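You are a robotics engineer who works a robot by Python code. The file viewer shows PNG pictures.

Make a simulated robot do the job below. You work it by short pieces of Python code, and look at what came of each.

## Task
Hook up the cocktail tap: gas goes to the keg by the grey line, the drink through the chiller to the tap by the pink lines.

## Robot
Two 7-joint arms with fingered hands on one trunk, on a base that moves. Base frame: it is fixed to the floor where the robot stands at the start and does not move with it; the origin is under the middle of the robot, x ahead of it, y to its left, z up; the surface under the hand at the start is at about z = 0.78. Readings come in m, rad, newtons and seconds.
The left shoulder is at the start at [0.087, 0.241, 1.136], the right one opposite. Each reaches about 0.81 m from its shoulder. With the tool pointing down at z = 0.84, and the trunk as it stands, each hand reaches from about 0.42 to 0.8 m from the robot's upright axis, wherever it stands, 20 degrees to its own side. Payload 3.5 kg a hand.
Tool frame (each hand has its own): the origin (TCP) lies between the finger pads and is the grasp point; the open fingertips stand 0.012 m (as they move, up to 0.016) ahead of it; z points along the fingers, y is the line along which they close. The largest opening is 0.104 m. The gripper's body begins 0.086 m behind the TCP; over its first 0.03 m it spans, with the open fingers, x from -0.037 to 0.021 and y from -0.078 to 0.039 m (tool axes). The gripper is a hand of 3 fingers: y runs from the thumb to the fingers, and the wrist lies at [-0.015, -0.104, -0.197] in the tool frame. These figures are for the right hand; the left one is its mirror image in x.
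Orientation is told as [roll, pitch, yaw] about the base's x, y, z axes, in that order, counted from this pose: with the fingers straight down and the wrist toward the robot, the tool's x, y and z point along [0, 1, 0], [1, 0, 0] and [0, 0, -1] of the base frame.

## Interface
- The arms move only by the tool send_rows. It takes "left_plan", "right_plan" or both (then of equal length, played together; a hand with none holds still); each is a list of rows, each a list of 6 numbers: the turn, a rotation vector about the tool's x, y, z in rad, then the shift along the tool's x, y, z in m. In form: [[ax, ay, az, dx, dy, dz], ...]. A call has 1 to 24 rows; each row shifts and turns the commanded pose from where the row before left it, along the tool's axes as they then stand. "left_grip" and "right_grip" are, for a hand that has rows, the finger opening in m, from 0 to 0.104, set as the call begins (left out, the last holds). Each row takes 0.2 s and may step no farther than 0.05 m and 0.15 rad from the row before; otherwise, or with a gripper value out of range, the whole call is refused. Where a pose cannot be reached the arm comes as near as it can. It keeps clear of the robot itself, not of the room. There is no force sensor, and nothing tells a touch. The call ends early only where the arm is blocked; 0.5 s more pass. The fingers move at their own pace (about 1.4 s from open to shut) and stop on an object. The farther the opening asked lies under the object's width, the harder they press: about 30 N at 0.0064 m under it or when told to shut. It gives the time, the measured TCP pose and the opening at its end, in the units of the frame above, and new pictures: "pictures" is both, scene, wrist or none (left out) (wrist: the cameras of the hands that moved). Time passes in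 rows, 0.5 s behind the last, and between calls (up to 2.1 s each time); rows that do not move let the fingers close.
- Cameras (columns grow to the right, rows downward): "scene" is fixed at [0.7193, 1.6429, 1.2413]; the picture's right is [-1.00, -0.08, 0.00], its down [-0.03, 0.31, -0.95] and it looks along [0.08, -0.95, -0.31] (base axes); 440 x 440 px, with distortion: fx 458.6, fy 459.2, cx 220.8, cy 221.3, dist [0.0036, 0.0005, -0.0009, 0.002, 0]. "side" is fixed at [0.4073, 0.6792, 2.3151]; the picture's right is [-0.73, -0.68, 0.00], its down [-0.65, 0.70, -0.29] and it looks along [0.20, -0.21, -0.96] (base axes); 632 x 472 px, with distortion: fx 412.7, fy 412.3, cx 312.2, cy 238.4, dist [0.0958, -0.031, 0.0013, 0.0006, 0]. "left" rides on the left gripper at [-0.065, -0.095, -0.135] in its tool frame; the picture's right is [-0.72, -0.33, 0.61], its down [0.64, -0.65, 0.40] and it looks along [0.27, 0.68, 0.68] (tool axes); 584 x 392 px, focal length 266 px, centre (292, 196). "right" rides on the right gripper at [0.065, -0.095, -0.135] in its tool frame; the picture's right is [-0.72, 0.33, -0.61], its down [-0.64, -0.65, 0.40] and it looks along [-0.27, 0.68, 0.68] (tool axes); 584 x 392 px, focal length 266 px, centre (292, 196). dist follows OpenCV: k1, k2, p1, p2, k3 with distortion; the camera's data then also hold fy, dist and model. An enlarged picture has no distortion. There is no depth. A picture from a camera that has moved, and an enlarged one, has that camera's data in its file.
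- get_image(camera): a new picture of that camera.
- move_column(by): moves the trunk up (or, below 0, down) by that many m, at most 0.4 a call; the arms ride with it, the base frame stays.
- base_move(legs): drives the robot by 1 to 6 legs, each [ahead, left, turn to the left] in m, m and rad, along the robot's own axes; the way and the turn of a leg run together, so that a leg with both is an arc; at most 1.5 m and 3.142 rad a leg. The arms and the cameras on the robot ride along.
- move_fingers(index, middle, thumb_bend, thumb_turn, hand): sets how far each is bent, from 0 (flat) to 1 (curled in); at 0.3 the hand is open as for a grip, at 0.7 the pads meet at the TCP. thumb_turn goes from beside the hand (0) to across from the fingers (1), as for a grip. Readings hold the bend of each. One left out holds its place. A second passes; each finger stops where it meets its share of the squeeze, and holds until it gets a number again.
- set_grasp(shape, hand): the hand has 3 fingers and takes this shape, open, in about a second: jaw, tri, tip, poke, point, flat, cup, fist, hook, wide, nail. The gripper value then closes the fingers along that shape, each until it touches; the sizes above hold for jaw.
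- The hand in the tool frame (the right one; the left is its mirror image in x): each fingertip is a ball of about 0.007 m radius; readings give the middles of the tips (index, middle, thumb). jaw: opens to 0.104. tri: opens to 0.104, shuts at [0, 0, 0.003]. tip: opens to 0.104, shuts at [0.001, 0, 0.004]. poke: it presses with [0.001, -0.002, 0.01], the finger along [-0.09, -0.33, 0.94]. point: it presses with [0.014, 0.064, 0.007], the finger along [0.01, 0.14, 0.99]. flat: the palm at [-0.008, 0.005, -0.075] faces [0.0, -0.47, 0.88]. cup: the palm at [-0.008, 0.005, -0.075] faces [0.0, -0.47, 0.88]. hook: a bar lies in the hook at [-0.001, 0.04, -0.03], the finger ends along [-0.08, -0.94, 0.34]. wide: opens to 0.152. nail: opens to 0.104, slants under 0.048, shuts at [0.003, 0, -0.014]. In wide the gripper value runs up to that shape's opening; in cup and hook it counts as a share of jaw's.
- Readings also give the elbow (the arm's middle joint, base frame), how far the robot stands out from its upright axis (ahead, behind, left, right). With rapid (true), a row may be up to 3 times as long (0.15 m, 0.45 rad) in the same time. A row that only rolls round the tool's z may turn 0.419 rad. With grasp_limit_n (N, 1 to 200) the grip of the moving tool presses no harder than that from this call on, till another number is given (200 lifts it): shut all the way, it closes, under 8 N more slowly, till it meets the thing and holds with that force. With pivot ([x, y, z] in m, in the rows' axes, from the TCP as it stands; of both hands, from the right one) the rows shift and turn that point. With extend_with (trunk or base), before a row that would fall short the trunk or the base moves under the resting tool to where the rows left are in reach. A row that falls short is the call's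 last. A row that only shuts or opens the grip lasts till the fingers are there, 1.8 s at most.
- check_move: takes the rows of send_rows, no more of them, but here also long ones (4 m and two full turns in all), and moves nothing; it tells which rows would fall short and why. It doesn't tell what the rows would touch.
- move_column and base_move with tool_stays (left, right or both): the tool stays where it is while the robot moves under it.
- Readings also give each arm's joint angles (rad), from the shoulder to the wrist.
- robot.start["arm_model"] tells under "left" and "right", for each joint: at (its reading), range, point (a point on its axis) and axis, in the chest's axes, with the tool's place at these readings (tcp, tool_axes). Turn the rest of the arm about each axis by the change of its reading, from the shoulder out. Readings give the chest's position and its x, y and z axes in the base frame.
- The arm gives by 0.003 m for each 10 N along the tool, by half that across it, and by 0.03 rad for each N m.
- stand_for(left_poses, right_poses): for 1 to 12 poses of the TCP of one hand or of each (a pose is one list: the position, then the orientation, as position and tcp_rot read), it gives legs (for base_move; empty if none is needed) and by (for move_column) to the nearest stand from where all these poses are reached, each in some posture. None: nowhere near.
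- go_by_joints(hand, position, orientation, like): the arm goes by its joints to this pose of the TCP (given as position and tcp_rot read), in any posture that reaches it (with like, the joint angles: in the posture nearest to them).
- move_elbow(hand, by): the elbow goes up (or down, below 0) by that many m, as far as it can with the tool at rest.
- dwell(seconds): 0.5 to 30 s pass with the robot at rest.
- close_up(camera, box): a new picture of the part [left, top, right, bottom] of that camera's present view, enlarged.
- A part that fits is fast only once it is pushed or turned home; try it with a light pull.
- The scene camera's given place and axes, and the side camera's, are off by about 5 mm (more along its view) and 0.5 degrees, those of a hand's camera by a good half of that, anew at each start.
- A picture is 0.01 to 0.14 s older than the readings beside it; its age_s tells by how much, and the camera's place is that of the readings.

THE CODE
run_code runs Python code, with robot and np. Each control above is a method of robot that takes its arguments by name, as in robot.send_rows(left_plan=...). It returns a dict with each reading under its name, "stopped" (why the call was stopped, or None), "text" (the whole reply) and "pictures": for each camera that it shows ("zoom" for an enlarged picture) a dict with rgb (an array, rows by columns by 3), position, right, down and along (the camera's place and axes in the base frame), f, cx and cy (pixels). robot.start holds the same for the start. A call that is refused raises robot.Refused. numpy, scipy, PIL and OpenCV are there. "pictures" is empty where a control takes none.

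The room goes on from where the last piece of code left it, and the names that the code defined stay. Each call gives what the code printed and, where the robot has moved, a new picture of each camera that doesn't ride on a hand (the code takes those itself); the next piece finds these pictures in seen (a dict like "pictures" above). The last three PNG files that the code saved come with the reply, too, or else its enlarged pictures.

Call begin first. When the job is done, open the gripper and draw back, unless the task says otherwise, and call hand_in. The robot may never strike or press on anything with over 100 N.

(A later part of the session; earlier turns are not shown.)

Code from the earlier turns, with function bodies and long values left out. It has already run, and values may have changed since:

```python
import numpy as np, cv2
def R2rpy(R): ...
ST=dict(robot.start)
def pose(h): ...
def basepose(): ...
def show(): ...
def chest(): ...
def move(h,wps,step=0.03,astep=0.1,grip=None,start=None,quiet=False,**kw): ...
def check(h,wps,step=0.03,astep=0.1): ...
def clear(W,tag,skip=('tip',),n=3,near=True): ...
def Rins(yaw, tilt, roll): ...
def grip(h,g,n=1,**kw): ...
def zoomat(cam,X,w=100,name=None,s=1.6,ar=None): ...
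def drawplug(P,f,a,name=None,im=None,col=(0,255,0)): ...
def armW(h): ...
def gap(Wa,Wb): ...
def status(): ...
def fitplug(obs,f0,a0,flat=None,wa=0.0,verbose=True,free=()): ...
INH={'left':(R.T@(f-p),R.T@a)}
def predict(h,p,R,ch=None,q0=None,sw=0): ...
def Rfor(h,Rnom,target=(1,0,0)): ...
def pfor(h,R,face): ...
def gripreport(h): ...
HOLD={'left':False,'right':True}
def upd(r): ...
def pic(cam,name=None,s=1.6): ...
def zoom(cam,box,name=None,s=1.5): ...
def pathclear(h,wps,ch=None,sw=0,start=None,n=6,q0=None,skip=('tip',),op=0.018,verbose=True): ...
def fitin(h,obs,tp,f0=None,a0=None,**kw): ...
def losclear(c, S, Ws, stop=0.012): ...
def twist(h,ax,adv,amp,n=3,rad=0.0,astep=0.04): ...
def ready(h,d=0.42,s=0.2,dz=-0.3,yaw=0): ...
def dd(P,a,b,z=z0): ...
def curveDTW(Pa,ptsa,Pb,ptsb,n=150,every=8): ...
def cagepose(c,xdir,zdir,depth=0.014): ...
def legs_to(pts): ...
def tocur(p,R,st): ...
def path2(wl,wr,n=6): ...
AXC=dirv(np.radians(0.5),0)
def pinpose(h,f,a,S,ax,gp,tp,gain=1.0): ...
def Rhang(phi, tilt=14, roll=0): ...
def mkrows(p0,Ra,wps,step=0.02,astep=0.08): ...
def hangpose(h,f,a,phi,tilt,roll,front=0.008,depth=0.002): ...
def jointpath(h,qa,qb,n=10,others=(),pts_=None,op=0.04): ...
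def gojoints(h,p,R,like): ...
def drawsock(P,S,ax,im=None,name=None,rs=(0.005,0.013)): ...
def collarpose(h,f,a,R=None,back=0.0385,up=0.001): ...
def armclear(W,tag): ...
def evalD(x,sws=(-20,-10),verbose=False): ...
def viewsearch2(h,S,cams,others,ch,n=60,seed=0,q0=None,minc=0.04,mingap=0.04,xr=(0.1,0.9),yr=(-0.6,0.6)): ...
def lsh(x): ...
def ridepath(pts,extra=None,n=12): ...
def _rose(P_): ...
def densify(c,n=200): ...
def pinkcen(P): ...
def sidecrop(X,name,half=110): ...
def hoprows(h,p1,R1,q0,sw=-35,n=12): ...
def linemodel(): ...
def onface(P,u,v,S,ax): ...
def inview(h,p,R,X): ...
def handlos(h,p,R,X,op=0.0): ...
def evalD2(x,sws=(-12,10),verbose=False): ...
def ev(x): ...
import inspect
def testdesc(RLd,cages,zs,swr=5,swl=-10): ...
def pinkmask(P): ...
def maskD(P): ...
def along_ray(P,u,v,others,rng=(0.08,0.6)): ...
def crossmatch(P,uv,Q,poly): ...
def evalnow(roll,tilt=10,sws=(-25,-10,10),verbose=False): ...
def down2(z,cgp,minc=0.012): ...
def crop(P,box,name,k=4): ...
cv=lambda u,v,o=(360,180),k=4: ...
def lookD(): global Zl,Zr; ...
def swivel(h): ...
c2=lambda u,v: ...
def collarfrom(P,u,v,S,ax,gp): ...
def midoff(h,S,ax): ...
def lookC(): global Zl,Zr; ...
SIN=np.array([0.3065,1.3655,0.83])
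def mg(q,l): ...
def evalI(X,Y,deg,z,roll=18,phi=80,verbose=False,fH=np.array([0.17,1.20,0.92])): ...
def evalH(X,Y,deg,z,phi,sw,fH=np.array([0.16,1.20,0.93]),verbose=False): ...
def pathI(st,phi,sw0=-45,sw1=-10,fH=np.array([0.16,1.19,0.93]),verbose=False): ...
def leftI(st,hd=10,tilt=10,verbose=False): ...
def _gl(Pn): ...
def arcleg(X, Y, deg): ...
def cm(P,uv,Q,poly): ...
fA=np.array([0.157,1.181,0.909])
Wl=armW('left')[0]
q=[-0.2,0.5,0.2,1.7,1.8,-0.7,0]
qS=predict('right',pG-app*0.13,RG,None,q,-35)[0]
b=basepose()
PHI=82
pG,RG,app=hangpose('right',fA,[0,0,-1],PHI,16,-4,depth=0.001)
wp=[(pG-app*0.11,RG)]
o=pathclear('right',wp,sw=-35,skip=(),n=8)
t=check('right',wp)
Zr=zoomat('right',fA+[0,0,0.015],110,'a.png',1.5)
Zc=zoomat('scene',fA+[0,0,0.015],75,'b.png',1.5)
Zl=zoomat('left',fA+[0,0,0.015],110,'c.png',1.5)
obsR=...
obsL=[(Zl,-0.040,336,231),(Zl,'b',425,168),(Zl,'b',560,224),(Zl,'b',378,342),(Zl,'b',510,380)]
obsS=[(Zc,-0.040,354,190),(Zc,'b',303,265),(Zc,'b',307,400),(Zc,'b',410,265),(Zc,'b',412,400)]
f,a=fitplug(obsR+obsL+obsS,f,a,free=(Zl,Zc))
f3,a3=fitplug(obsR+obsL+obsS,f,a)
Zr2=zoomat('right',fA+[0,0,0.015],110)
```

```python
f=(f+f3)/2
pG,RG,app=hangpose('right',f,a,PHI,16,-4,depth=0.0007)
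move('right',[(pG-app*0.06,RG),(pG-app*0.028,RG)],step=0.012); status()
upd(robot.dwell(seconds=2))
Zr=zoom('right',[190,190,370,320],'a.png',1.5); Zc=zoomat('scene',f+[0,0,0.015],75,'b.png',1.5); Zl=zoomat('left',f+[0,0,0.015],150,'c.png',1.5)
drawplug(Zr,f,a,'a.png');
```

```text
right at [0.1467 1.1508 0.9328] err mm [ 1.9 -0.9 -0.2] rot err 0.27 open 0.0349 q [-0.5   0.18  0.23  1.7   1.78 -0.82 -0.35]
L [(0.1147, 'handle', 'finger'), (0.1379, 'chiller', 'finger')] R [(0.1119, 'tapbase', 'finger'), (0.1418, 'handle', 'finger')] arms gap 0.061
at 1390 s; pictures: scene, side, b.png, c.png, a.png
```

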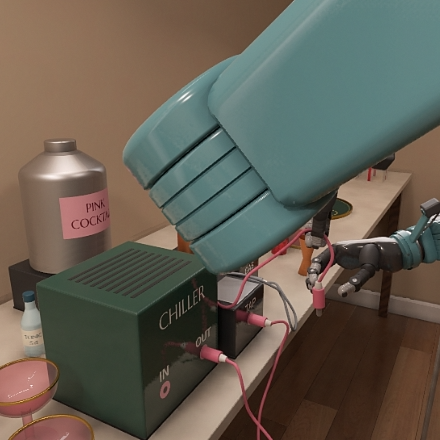

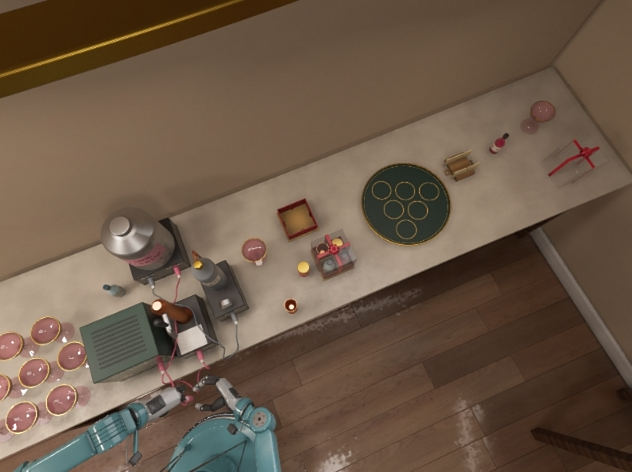

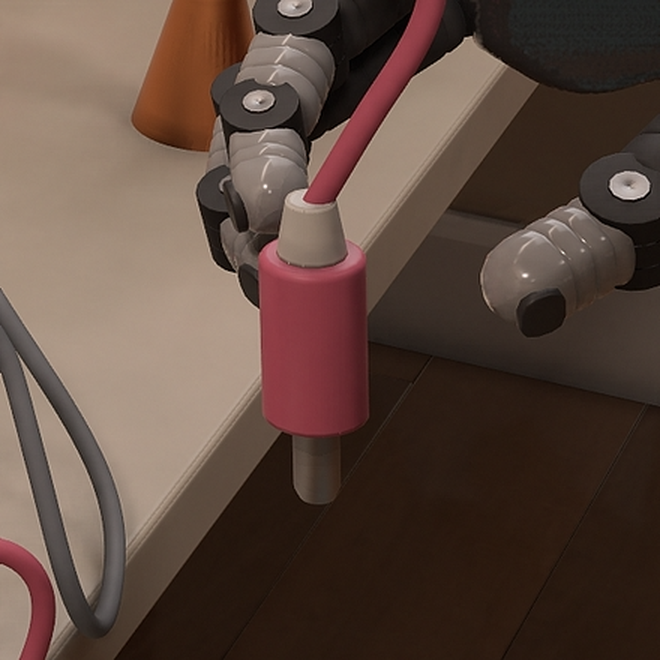

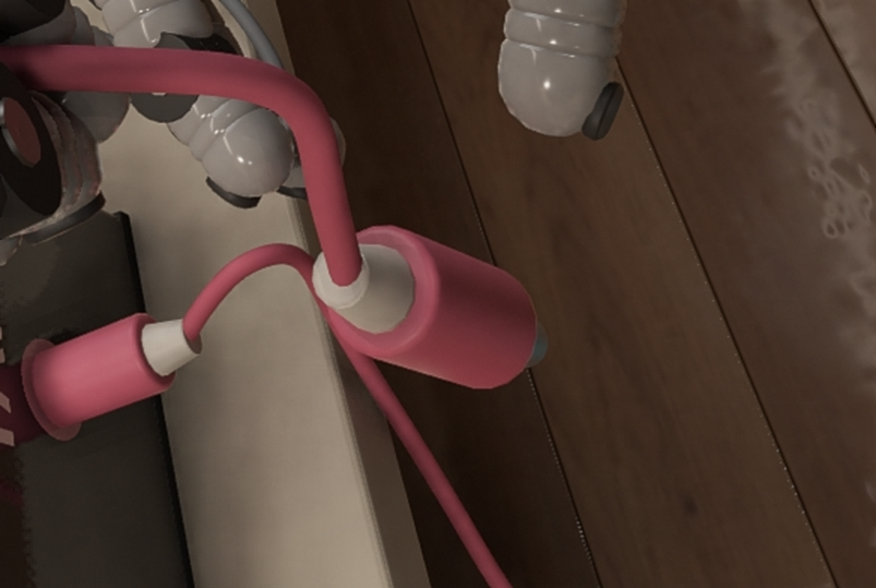

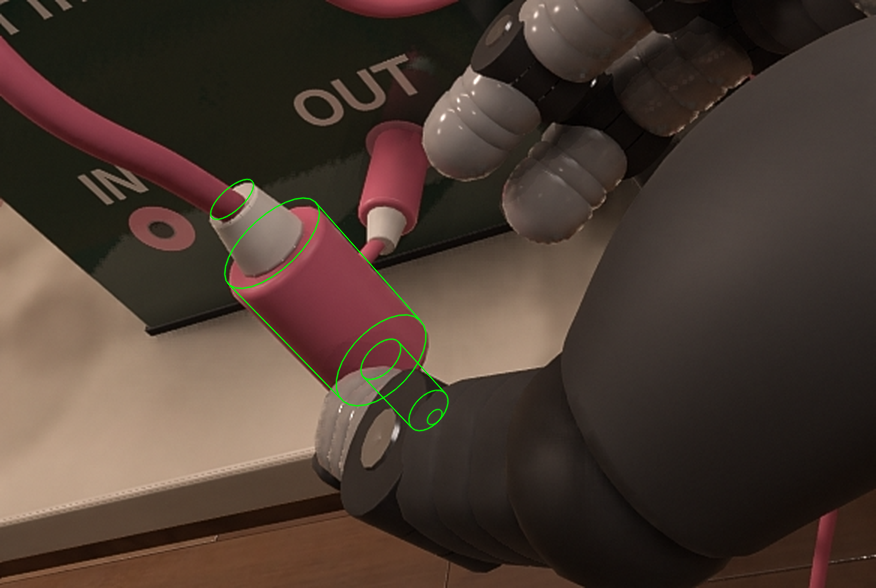

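```python
f=f+[-0.0003,0,-0.0007]
pG,RG,app=hangpose('right',f,a,PHI,16,-4,depth=0.0007)
move('right',[(pG,RG)],step=0.006)
e=pG-pose('right')[0]
if np.linalg.norm(e)>0.0012: move('right',[(pG,RG)],step=0.002)
tp=pose('right'); INH['right']=(tp[1].T@(f-tp[0]),tp[1].T@a); print(INH['right']); gripreport('right')
Zr=zoom('right',[225,200,405,330],None,1.5); drawplug(Zr,f,a,'a.png'); Zl=zoomat('left',f+[0,0,0.015],150,'c.png',1.5); Zs=zoomat('side',f+[0,0,0.015],106,'b.png',1.4)
```

```text
right at [0.1535 1.1775 0.9297] err mm [-1.4  0.1  1. ] rot err 0.49 open 0.0349 q [-0.49  0.21  0.13  1.71  1.76 -0.72 -0.34]
right at [0.1504 1.1773 0.9331] err mm [ 1.7  0.3 -2.4] rot err 0.35 open 0.0349 q [-0.5   0.2   0.13  1.72  1.76 -0.71 -0.33]
(array([-0.0202,  0.0019,  0.0089]), array([-0.9603,  0.0044,  0.2788]))
right along [-26.563  -10.3865 -21.9139] above axis [-2.2677  1.9087 -0.0847] radial [22.1579 21.9484 27.5823]
at 1392 s; pictures: scene, side, a.png, c.png, b.png
```

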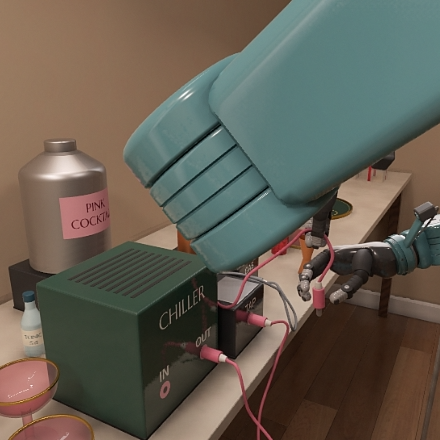

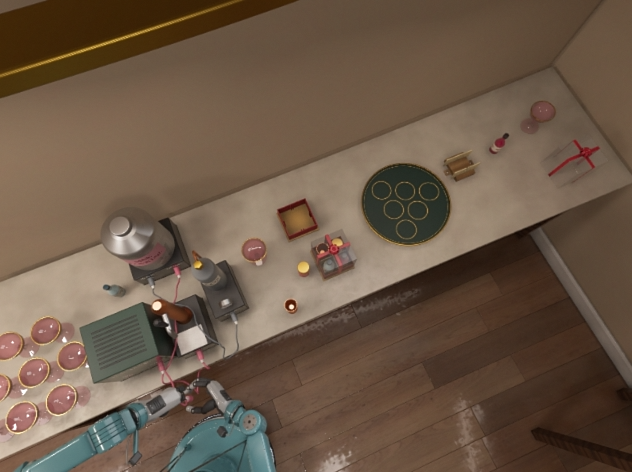

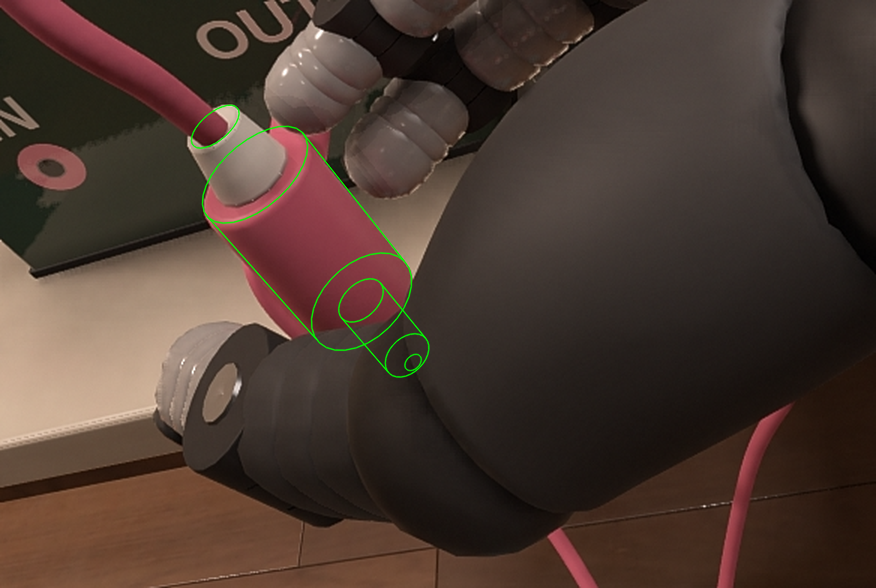

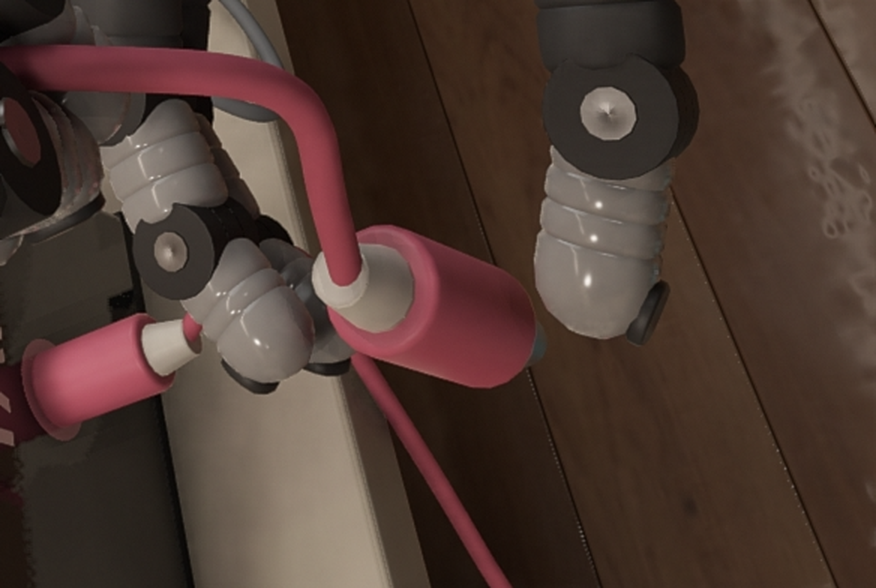

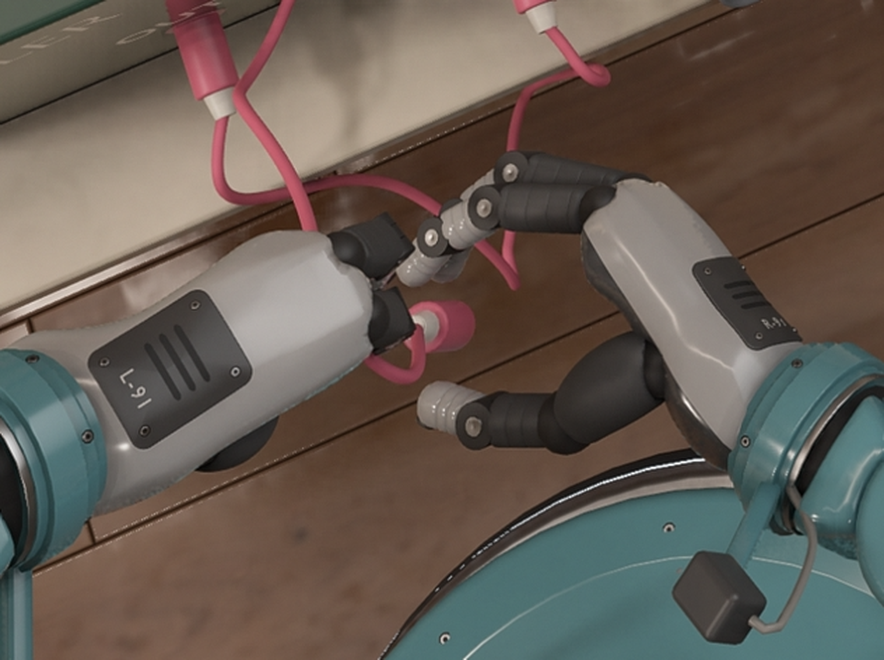

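```python
p0,R0_=pose('right'); move('right',[(p0+[0.0013,0,-0.0016],R0_)],step=0.002)
tp=pose('right'); INH['right']=(tp[1].T@(f-tp[0]),tp[1].T@a); gripreport('right')
grip('right',0.0,n=6,grasp_limit_n=10); HOLD['right']=True
upd(robot.dwell(seconds=1)); print(ST['right_opening'],ST['right_fingertips'])
tp=pose('right')
Zr=zoom('right',[225,200,405,330],'a.png',1.5); Zl=zoomat('left',f+[0,0,0.015],150,'c.png',1.5); Zc=zoomat('scene',f+[0,0,0.015],75,'b.png',1.5)
```

```text
right at [0.1506 1.1788 0.9303] err mm [ 1.1 -1.5  1.2] rot err 0.0 open 0.0349 q [-0.5   0.2   0.13  1.72  1.76 -0.71 -0.34]
right along [-23.837   -7.6606 -19.188 ] above axis [-3.9216  0.2548 -1.7387] radial [22.447  21.927  27.5767]
right open 0.012 tips [[0.0055, 0.0098, 0.0036], [-0.0098, 0.0104, 0.0037], [0.0002, -0.0161, 0.0034]] bend [0.67, 0.67, 0.63, 1.0]
0.0127 [[0.0068, 0.0113, 0.0045], [-0.0098, 0.0104, 0.0037], [0.0012, -0.0174, 0.003]]
at 1396 s; pictures: scene, side, a.png, c.png, b.png
```

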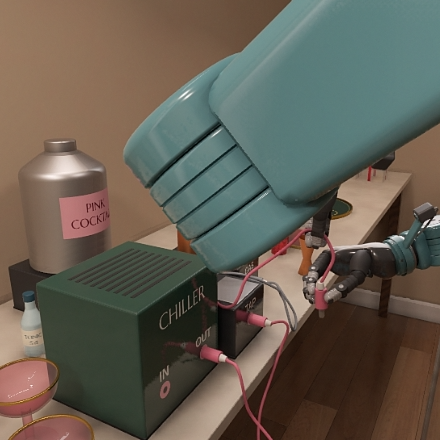

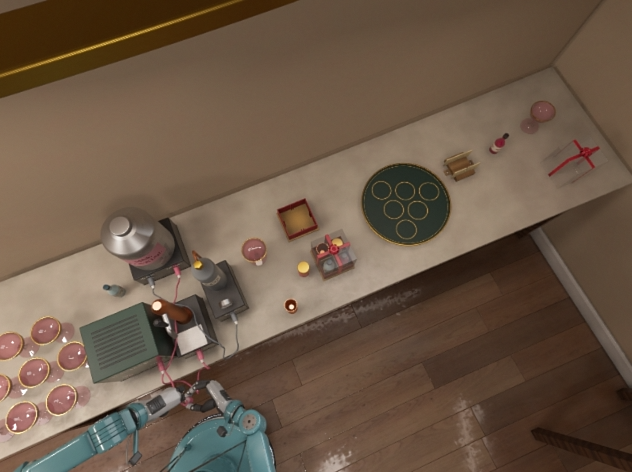

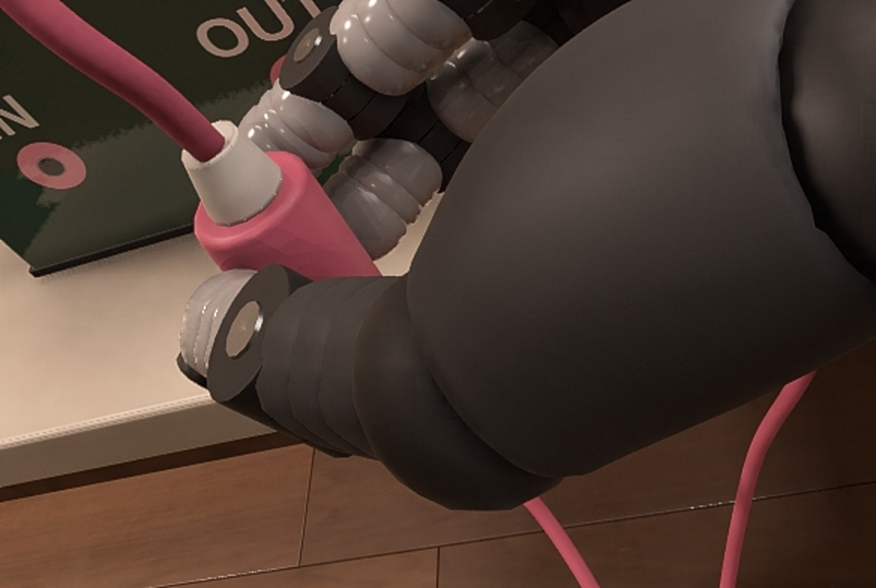

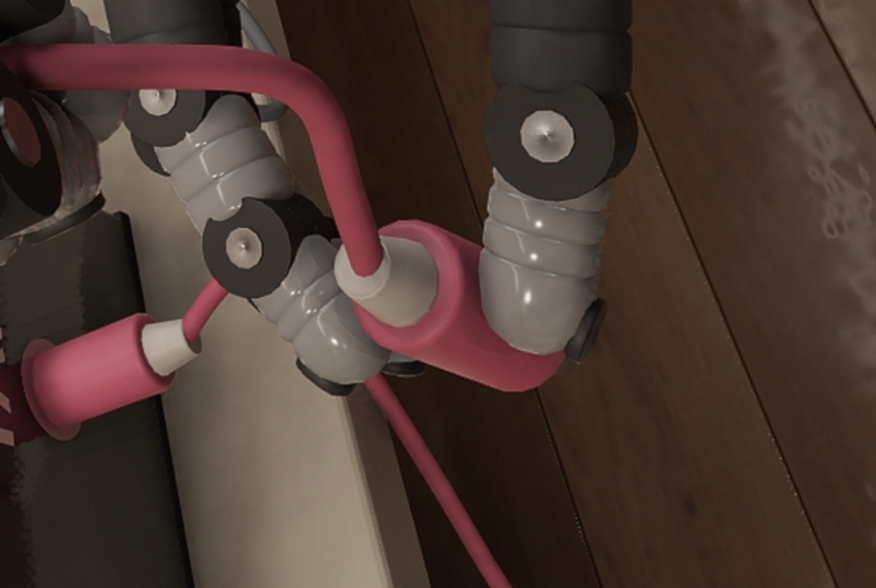

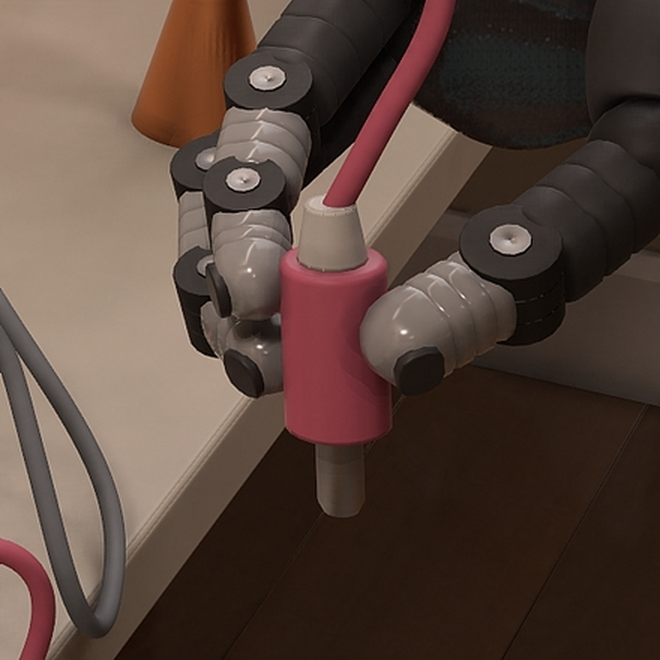

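```python
obsR=[(Zr,-0.040,208,143),(Zr,'b',308,172),(Zr,'b',378,272),(Zr,'b',198,240),(Zr,'b',217,266)]
obsL=[(Zl,-0.040,361,269),(Zl,'b',442,228),(Zl,'b',478,245),(Zl,'b',392,348),(Zl,'b',500,385)]
obsS=[(Zc,-0.040,330,204),(Zc,'b',281,272),(Zc,'b',286,420),(Zc,'b',387,272),(Zc,'b',391,420)]
f,a=fitin('right',obsR+obsL+obsS,tp,f,a); print('tilt',np.degrees(np.arcsin(INH['right'][1][2])))
drawplug(Zr,f,a,'a.png'); pic('scene','b.png'); Zs=zoom('side',[110,320,250,460],'c.png',1.5)
```

```text
face [0.147  1.1821 0.9107] axis [-0.1073  0.0193 -0.994 ] heading 169.8 elev -83.7 rms mm 0.36 shift []
in hand (array([-0.018 , -0.0028,  0.009 ]), array([-0.9464, -0.0372,  0.3208]))
right along [-25.4383  -9.9512 -19.553 ] above axis [-3.9142  2.1764 -0.337 ] radial [13.6547 13.017  15.3802]
tilt 18.713027370426833
at 1396 s; pictures: a.png, b.png, c.png
```

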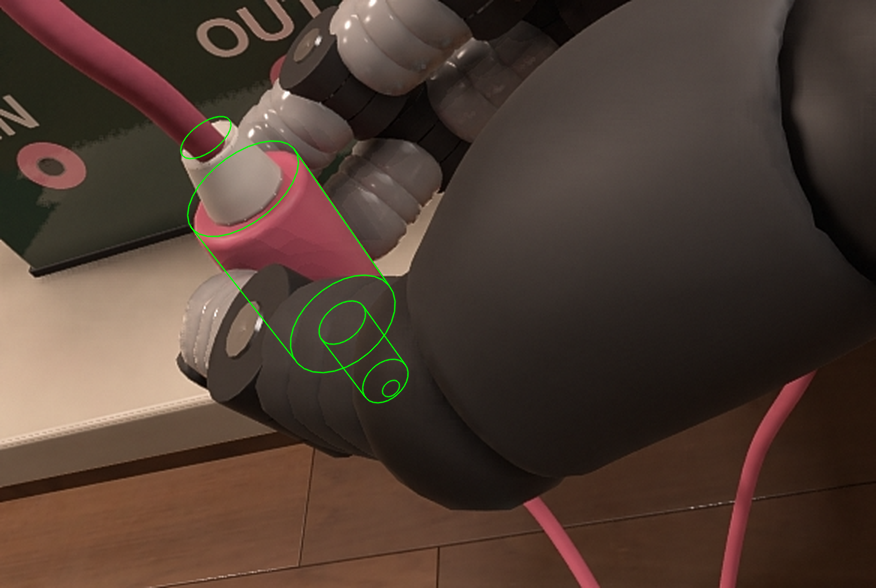

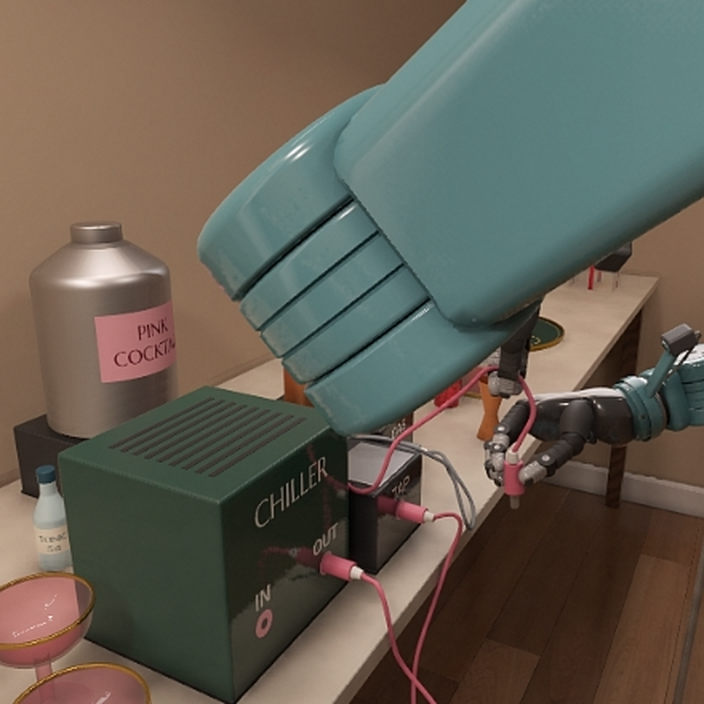

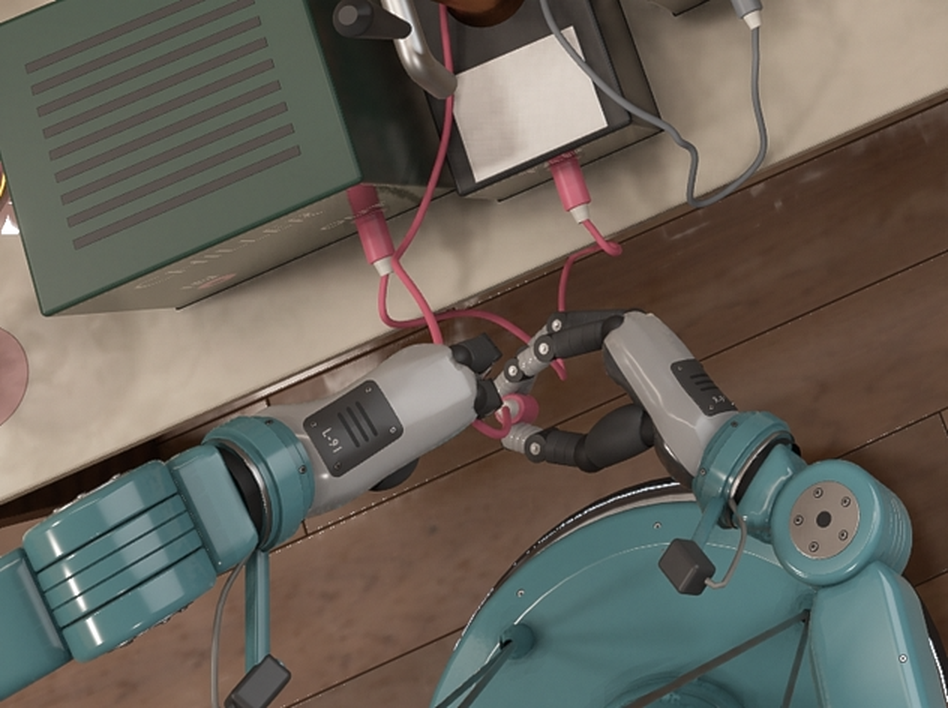

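```python
pL,RL_=pose('left')
wl=[(np.array([0.168,1.228,0.998]),RL_)]
Wr=armW('right')[0]; print(gap(predict('left',wl[0][0],RL_,None,None,0)[2],Wr))
move('left',wl,step=0.006)
zoom('right',[225,200,405,330],'a.png',1.5); pic('right','b.png'); zoom('scene',[190,190,390,390],'c.png',1.6);
```

```text
0.05358545395267485
left at [0.1674 1.2281 0.9968] err mm [ 0.6 -0.1  1.2] rot err 0.0 open 0.0 q [ 0.9   0.15 -1.44  1.69  0.81 -0.95  0.12]
at 1398 s; pictures: scene, side, a.png, b.png, c.png
```

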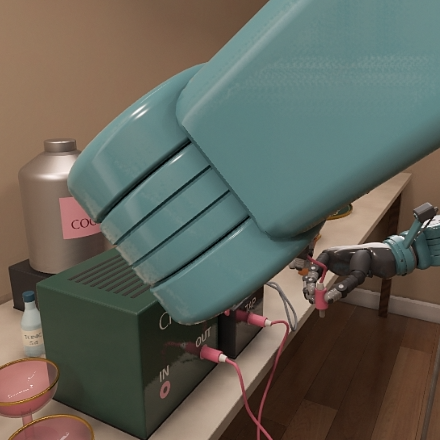

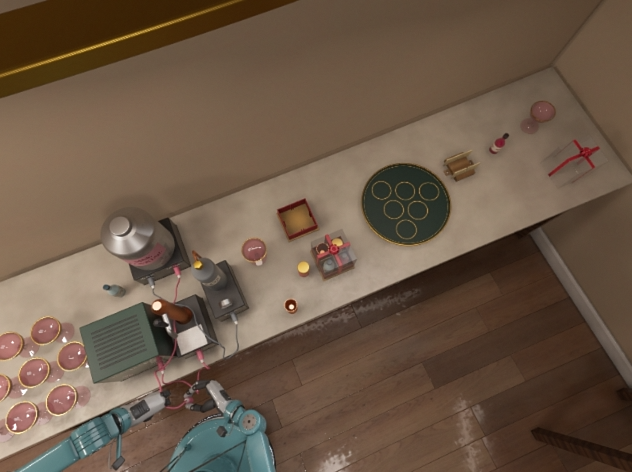

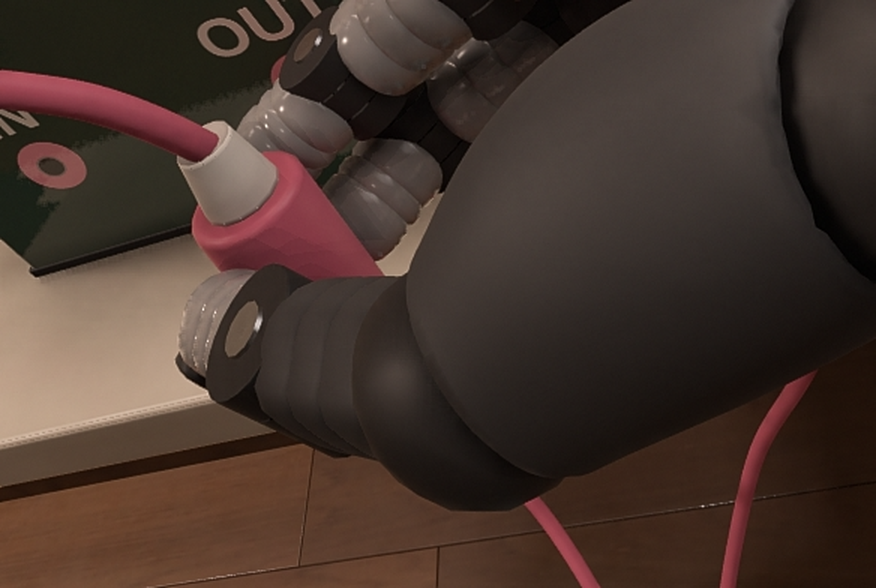

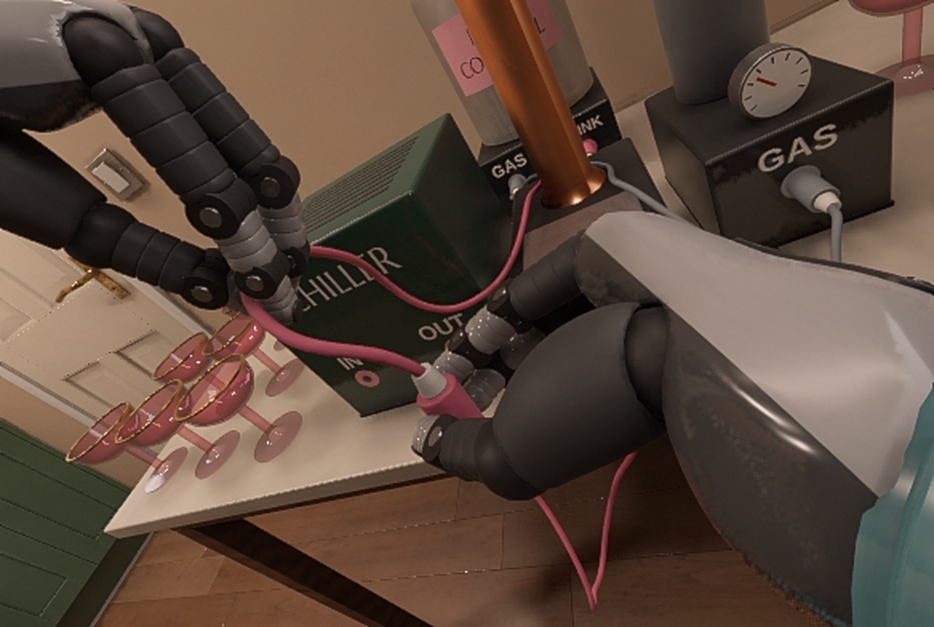

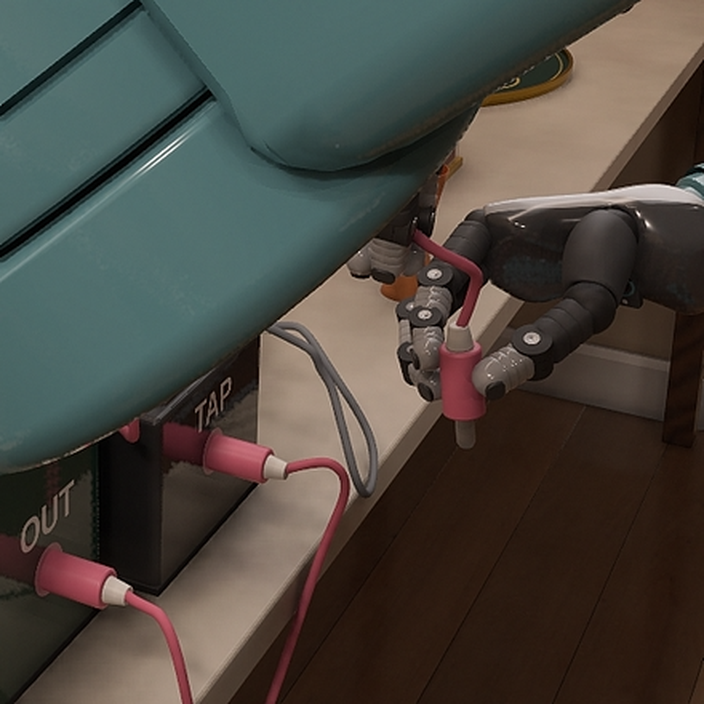

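```python
grip('left',0.035,n=4)
pic('right','a.png')
pL,RL_=pose('left')
move('left',[(pL+[0,0.003,0.05],RL_),(pL+[0,0.04,0.12],RL_)],step=0.01); status()
pic('right','b.png'); zoom('right',[225,200,405,330],'c.png',1.5);
```

```text
left open 0.0341 tips [[-0.0059, 0.0241, 0.0037], [0.0111, 0.0248, 0.004], [-0.0001, -0.0255, 0.0031]] bend [0.57, 0.57, 0.57, 1.0]
left at [0.1677 1.2659 1.117 ] err mm [-0.3  2.2 -0.3] rot err 0.0 open 0.0341 q [ 1.07  0.26 -1.28  1.98  1.   -1.2   0.21]
L [(0.1507, 'handle', 'finger'), (0.1745, 'handle2', 'finger')] R [(0.1074, 'tapbase', 'finger'), (0.1275, 'chiller', 'finger')] arms gap 0.178
at 1403 s; pictures: scene, side, a.png, b.png, c.png
```

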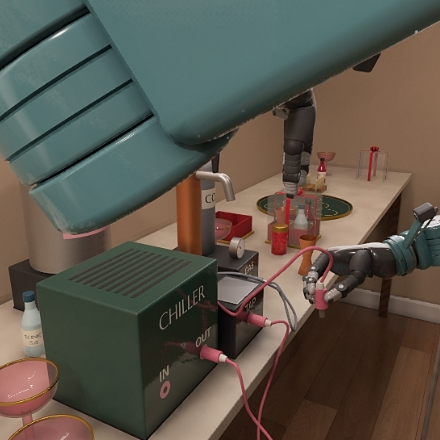

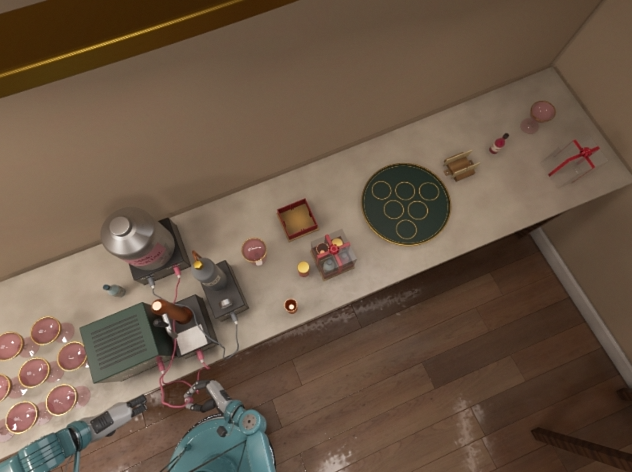

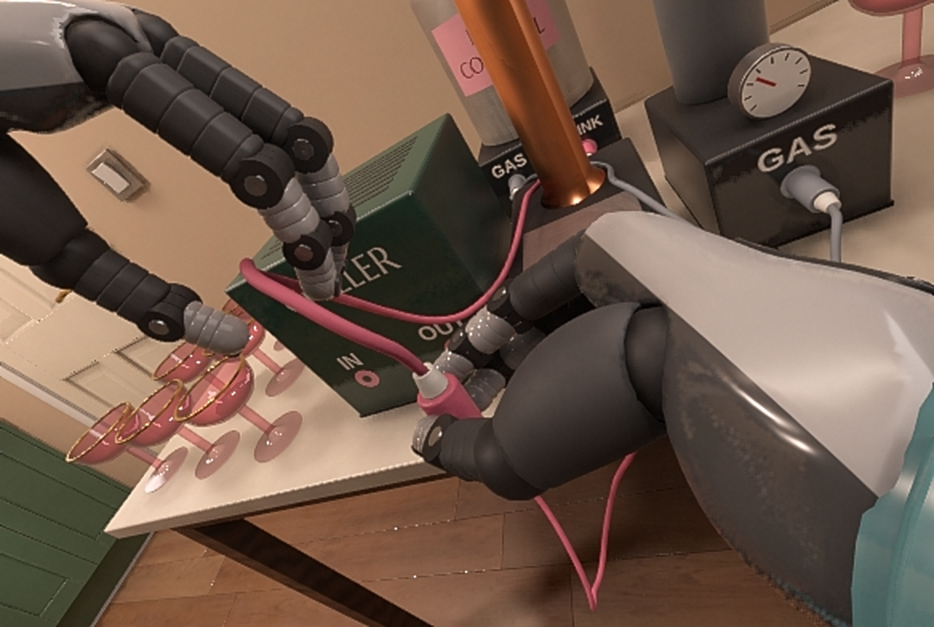

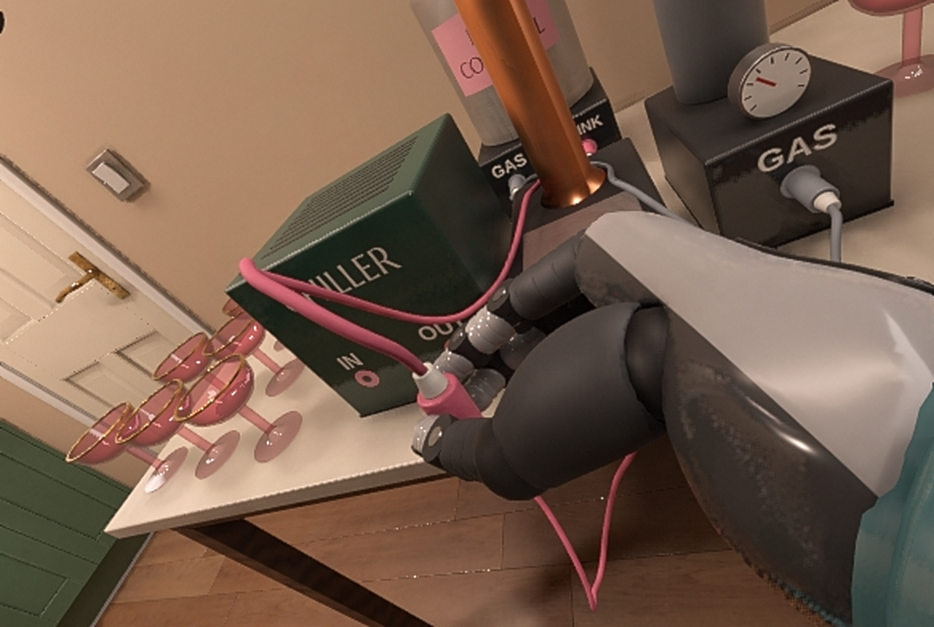

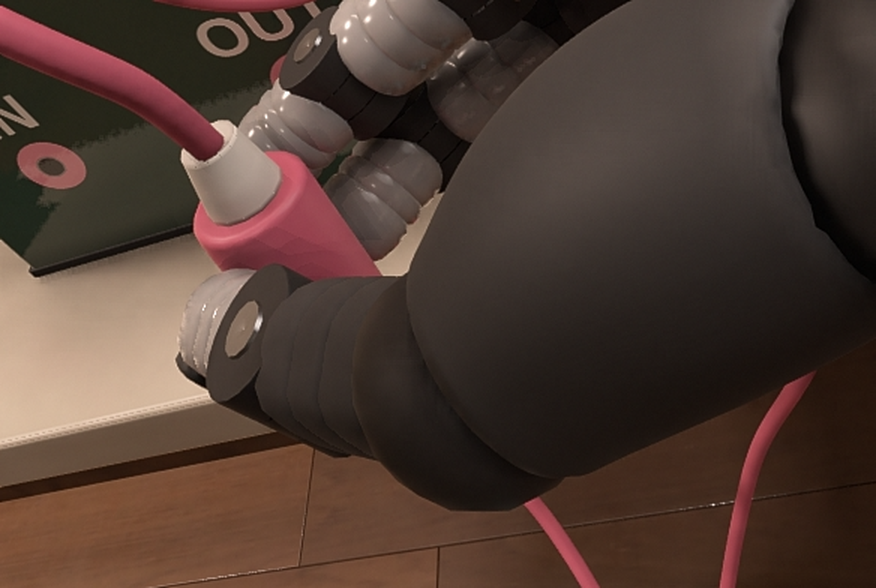

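```python
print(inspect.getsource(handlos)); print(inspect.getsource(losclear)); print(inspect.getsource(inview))
SIN=np.array([0.3065,1.3665,0.8301])
RI=Rfor('right',Rins(90,18,18),AXC); pI=pfor('right',RI,SIN-AXC*0.006); print(np.degrees(R2rpy(RI)))
qI,err,WI,tagI=predict('right',pI,RI,None,[0.94,0.07,-1.71,0.98,1.01,-0.68,-0.53],-10); print(qI.round(2),err,clear(WI,tagI,skip=('tip',),n=4))
WI2=predict('right',pI+[-0.05,-0.03,0.06],RI,None,qI,-10)[2]
cams=[(x,y,z) for x in (0.25,0.28) for y in (1.52,1.58,1.64) for z in (1.0,1.06,1.12)]
tip=SIN-AXC*0.008
for c in cams: print(c,round(losclear(np.array(c),tip,WI),3),end='; ')
```

```text
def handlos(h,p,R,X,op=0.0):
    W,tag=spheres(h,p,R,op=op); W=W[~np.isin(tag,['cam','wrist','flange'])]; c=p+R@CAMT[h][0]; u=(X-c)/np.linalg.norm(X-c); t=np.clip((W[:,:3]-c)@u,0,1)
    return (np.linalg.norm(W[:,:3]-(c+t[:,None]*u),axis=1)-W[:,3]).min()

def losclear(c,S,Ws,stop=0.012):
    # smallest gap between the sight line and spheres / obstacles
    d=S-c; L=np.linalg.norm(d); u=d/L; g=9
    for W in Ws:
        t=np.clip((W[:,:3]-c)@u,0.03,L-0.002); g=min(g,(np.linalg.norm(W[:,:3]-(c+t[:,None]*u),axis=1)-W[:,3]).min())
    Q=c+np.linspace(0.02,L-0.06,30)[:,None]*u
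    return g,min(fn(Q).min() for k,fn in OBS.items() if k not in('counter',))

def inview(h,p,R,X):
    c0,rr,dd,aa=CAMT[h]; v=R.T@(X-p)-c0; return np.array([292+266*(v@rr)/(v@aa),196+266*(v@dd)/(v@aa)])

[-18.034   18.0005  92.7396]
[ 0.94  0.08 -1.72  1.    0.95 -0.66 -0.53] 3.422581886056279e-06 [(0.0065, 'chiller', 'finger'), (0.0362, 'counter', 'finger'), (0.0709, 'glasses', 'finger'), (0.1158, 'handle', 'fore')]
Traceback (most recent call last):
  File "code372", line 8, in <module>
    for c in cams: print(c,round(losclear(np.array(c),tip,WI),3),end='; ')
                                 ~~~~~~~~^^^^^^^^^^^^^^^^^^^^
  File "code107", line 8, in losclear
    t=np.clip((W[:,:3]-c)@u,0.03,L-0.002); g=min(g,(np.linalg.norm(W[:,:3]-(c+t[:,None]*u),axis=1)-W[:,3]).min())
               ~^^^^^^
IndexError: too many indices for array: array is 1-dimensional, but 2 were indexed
at 1403 s; pictures: none, as the robot has not moved
```

```python
cams=[(x,y,z) for x in (0.25,0.275,0.295) for y in (1.50,1.56,1.62) for z in (1.0,1.06,1.12,1.18)]
good=[]
for c in cams:
    g=losclear(np.array(c),tip,[WI])
    if g[0]>0.001 and g[1]>0.003: good.append(c)
print(good)
outI=viewsearch2('left',tip,good,[WI,WI2],chest(),n=50,q0=ST['left_joint angles'],minc=0.05,mingap=0.06,xr=(0.0,0.85),yr=(-0.55,0.55))
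k=0
for o in outI:
    hl=handlos('left',o[2],o[3],tip,op=0.034)
    if hl>0.006:
        print(round(o[0],2),o[1],o[2].round(3),np.degrees(R2rpy(o[3])).round(0),o[4].round(2),o[5],round(o[6],3),inview('left',o[2],o[3],tip).round(0),round(hl,3),outI.index(o) if False else k); 
    k+=1
    if k>25: break
```

```text
[(0.25, 1.5, 1.06), (0.25, 1.5, 1.12), (0.25, 1.5, 1.18), (0.25, 1.56, 1.06), (0.25, 1.56, 1.12), (0.25, 1.56, 1.18), (0.25, 1.62, 1.06), (0.25, 1.62, 1.12), (0.25, 1.62, 1.18), (0.275, 1.5, 1.0), (0.275, 1.5, 1.06), (0.275, 1.5, 1.12), (0.275, 1.5, 1.18), (0.275, 1.56, 1.0), (0.275, 1.56, 1.06), (0.275, 1.56, 1.12), (0.275, 1.56, 1.18), (0.275, 1.62, 1.0), (0.275, 1.62, 1.06), (0.275, 1.62, 1.12), (0.275, 1.62, 1.18), (0.295, 1.5, 1.0), (0.295, 1.5, 1.06), (0.295, 1.5, 1.12), (0.295, 1.5, 1.18), (0.295, 1.56, 1.0), (0.295, 1.56, 1.06), (0.295, 1.56, 1.12), (0.295, 1.56, 1.18), (0.295, 1.62, 1.0), (0.295, 1.62, 1.06), (0.295, 1.62, 1.12), (0.295, 1.62, 1.18)]
{'reach': 219, 'hand': 923, 'ik': 68, 'arm': 0, 'lim': 10}
0.64 [0.25 1.5  1.18] [0.356 1.496 1.038] [  2.   6. -43.] [ 1.06  0.57 -1.19  1.48  1.08 -1.05  0.02] (0.0811, 'chiller', 'finger') 0.134 [462. 179.] 0.062 0
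0.68 [0.25 1.56 1.18] [0.322 1.611 1.026] [  5.  20. -25.] [ 1.    0.7  -1.09  1.52  0.99 -1.33  0.18] (0.1136, 'glasses', 'tip') 0.201 [483.  51.] 0.065 1
0.7 [0.25 1.56 1.18] [0.353 1.581 1.037] [  6.  11. -37.] [ 1.01  0.69 -1.1   1.51  1.03 -1.15 -0.02] (0.1269, 'glasses', 'tip') 0.196 [484.  90.] 0.064 2
0.72 [0.275 1.5   1.18 ] [0.331 1.577 1.031] [ 11.  26. -16.] [ 1.1   0.53 -1.2   1.41  0.9  -1.48  0.37] (0.1167, 'glasses', 'tip') 0.169 [508.  57.] 0.065 3
0.72 [0.275 1.5   1.18 ] [0.331 1.541 1.017] [ -1.  24. -27.] [ 1.09  0.51 -1.2   1.33  1.09 -1.33  0.22] (0.1039, 'glasses', 'tip') 0.148 [441. 119.] 0.061 4
0.74 [0.25 1.5  1.18] [0.303 1.535 1.014] [ -2.  29. -42.] [ 1.09  0.49 -1.22  1.36  1.14 -1.42  0.02] (0.0891, 'chiller', 'finger') 0.126 [371. 101.] 0.055 5
0.78 [0.25 1.5  1.18] [0.337 1.482 1.026] [ -4.  10. -51.] [ 1.08  0.52 -1.21  1.39  1.25 -1.11 -0.15] (0.0619, 'chiller', 'finger') 0.105 [409. 186.] 0.057 6
0.79 [0.25 1.5  1.18] [0.389 1.468 1.075] [ 22.   3. -65.] [ 1.11  0.52 -1.22  1.54  0.96 -0.98 -0.34] (0.0967, 'chiller', 'tip') 0.125 [516. 127.] 0.065 7
0.8 [0.275 1.56  1.18 ] [0.353 1.57  1.021] [ -9.  11. -25.] [ 1.    0.67 -1.09  1.37  1.2  -1.08  0.13] (0.11, 'glasses', 'tip') 0.182 [487. 162.] 0.064 8
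0.8 [0.275 1.56  1.18 ] [0.325 1.576 1.01 ] [-14.  19. -17.] [ 0.96  0.69 -1.07  1.39  1.22 -1.17  0.32] (0.0965, 'glasses', 'tip') 0.17 [465. 157.] 0.063 9
0.81 [0.25 1.5  1.18] [0.327 1.51  1.02 ] [-17.   8. -11.] [ 0.91  0.7  -1.12  1.63  0.97 -1.    0.72] (0.0887, 'chiller', 'tip') 0.131 [453. 239.] 0.061 10
0.84 [0.275 1.56  1.18 ] [0.365 1.556 1.027] [-13.   4. -24.] [ 0.97  0.69 -1.07  1.39  1.24 -0.95  0.14] (0.1179, 'glasses', 'tip') 0.185 [500. 203.] 0.064 11
0.85 [0.295 1.56  1.18 ] [0.324 1.602 1.01 ] [ -7.  28. -13.] [ 1.04  0.62 -1.11  1.27  1.17 -1.35  0.32] (0.096, 'glasses', 'tip') 0.189 [490. 105.] 0.064 12
0.86 [0.25 1.56 1.18] [0.348 1.556 1.032] [  4.  12. -51.] [ 1.05  0.63 -1.13  1.43  1.18 -1.16 -0.28] (0.1211, 'chiller', 'finger') 0.168 [426. 111.] 0.06 13
0.87 [0.25 1.5  1.18] [0.37  1.453 1.059] [  3.  -6. -55.] [ 1.06  0.56 -1.2   1.47  1.24 -0.85 -0.25] (0.0808, 'chiller', 'tip') 0.12 [493. 235.] 0.064 14
0.87 [0.275 1.5   1.18 ] [0.279 1.521 1.004] [-18.  35. -28.] [ 1.05  0.5  -1.19  1.25  1.33 -1.42  0.28] (0.0827, 'chiller', 'finger') 0.108 [360. 129.] 0.052 15
0.88 [0.25 1.5  1.18] [0.361 1.455 1.049] [-23. -10. -25.] [ 0.92  0.65 -1.14  1.52  1.24 -0.64  0.27] (0.076, 'chiller', 'tip') 0.113 [453. 336.] 0.059 16
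0.88 [0.275 1.5   1.18 ] [0.364 1.47  1.029] [-14.   2. -37.] [ 1.05  0.53 -1.19  1.31  1.35 -0.92 -0.01] (0.0613, 'chiller', 'tip') 0.121 [446. 252.] 0.06 17
0.9 [0.25 1.56 1.18] [0.364 1.538 1.046] [  4.   3. -51.] [ 1.03  0.66 -1.12  1.47  1.22 -1.   -0.3 ] (0.1159, 'chiller', 'finger') 0.168 [465. 146.] 0.063 18
0.9 [0.25 1.5  1.18] [0.237 1.552 1.011] [-12.  47. -35.] [ 1.05  0.49 -1.21  1.3   1.27 -1.66  0.21] (0.0874, 'glasses', 'finger') 0.124 [313.  52.] 0.05 19
0.9 [0.25 1.56 1.18] [0.311 1.563 1.013] [ -7.  21. -48.] [ 1.03  0.61 -1.14  1.34  1.28 -1.3  -0.21] (0.1, 'glasses', 'tip') 0.149 [376. 112.] 0.055 20
0.9 [0.275 1.56  1.18 ] [0.282 1.597 1.007] [-11.  31.  -0.] [ 0.92  0.74 -1.04  1.48  1.16 -1.38  0.65] (0.0904, 'glasses', 'finger') 0.176 [479. 122.] 0.064 21
0.9 [0.275 1.5   1.18 ] [0.271 1.492 1.003] [-29.  33. -14.] [ 0.95  0.6  -1.15  1.4   1.39 -1.23  0.62] (0.0622, 'chiller', 'finger') 0.088 [353. 177.] 0.042 22
0.91 [0.275 1.5   1.18 ] [0.347 1.514 1.018] [-19.   9.  -3.] [ 0.93  0.67 -1.13  1.56  0.95 -0.99  0.83] (0.0936, 'chiller', 'tip') 0.14 [474. 267.] 0.062 23
0.91 [0.295 1.56  1.18 ] [0.338 1.581 1.009] [-11.  23. -24.] [ 1.05  0.59 -1.12  1.19  1.27 -1.26  0.12] (0.0947, 'glasses', 'tip') 0.175 [459. 128.] 0.062 24
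0.92 [0.275 1.5   1.18 ] [0.304 1.549 1.012] [-8. 23.  4.] [ 0.97  0.66 -1.14  1.57  0.98 -1.33  0.9 ] (0.0979, 'glasses', 'tip') 0.147 [484. 176.] 0.063 25
at 1403 s; pictures: none, as the robot has not moved
```

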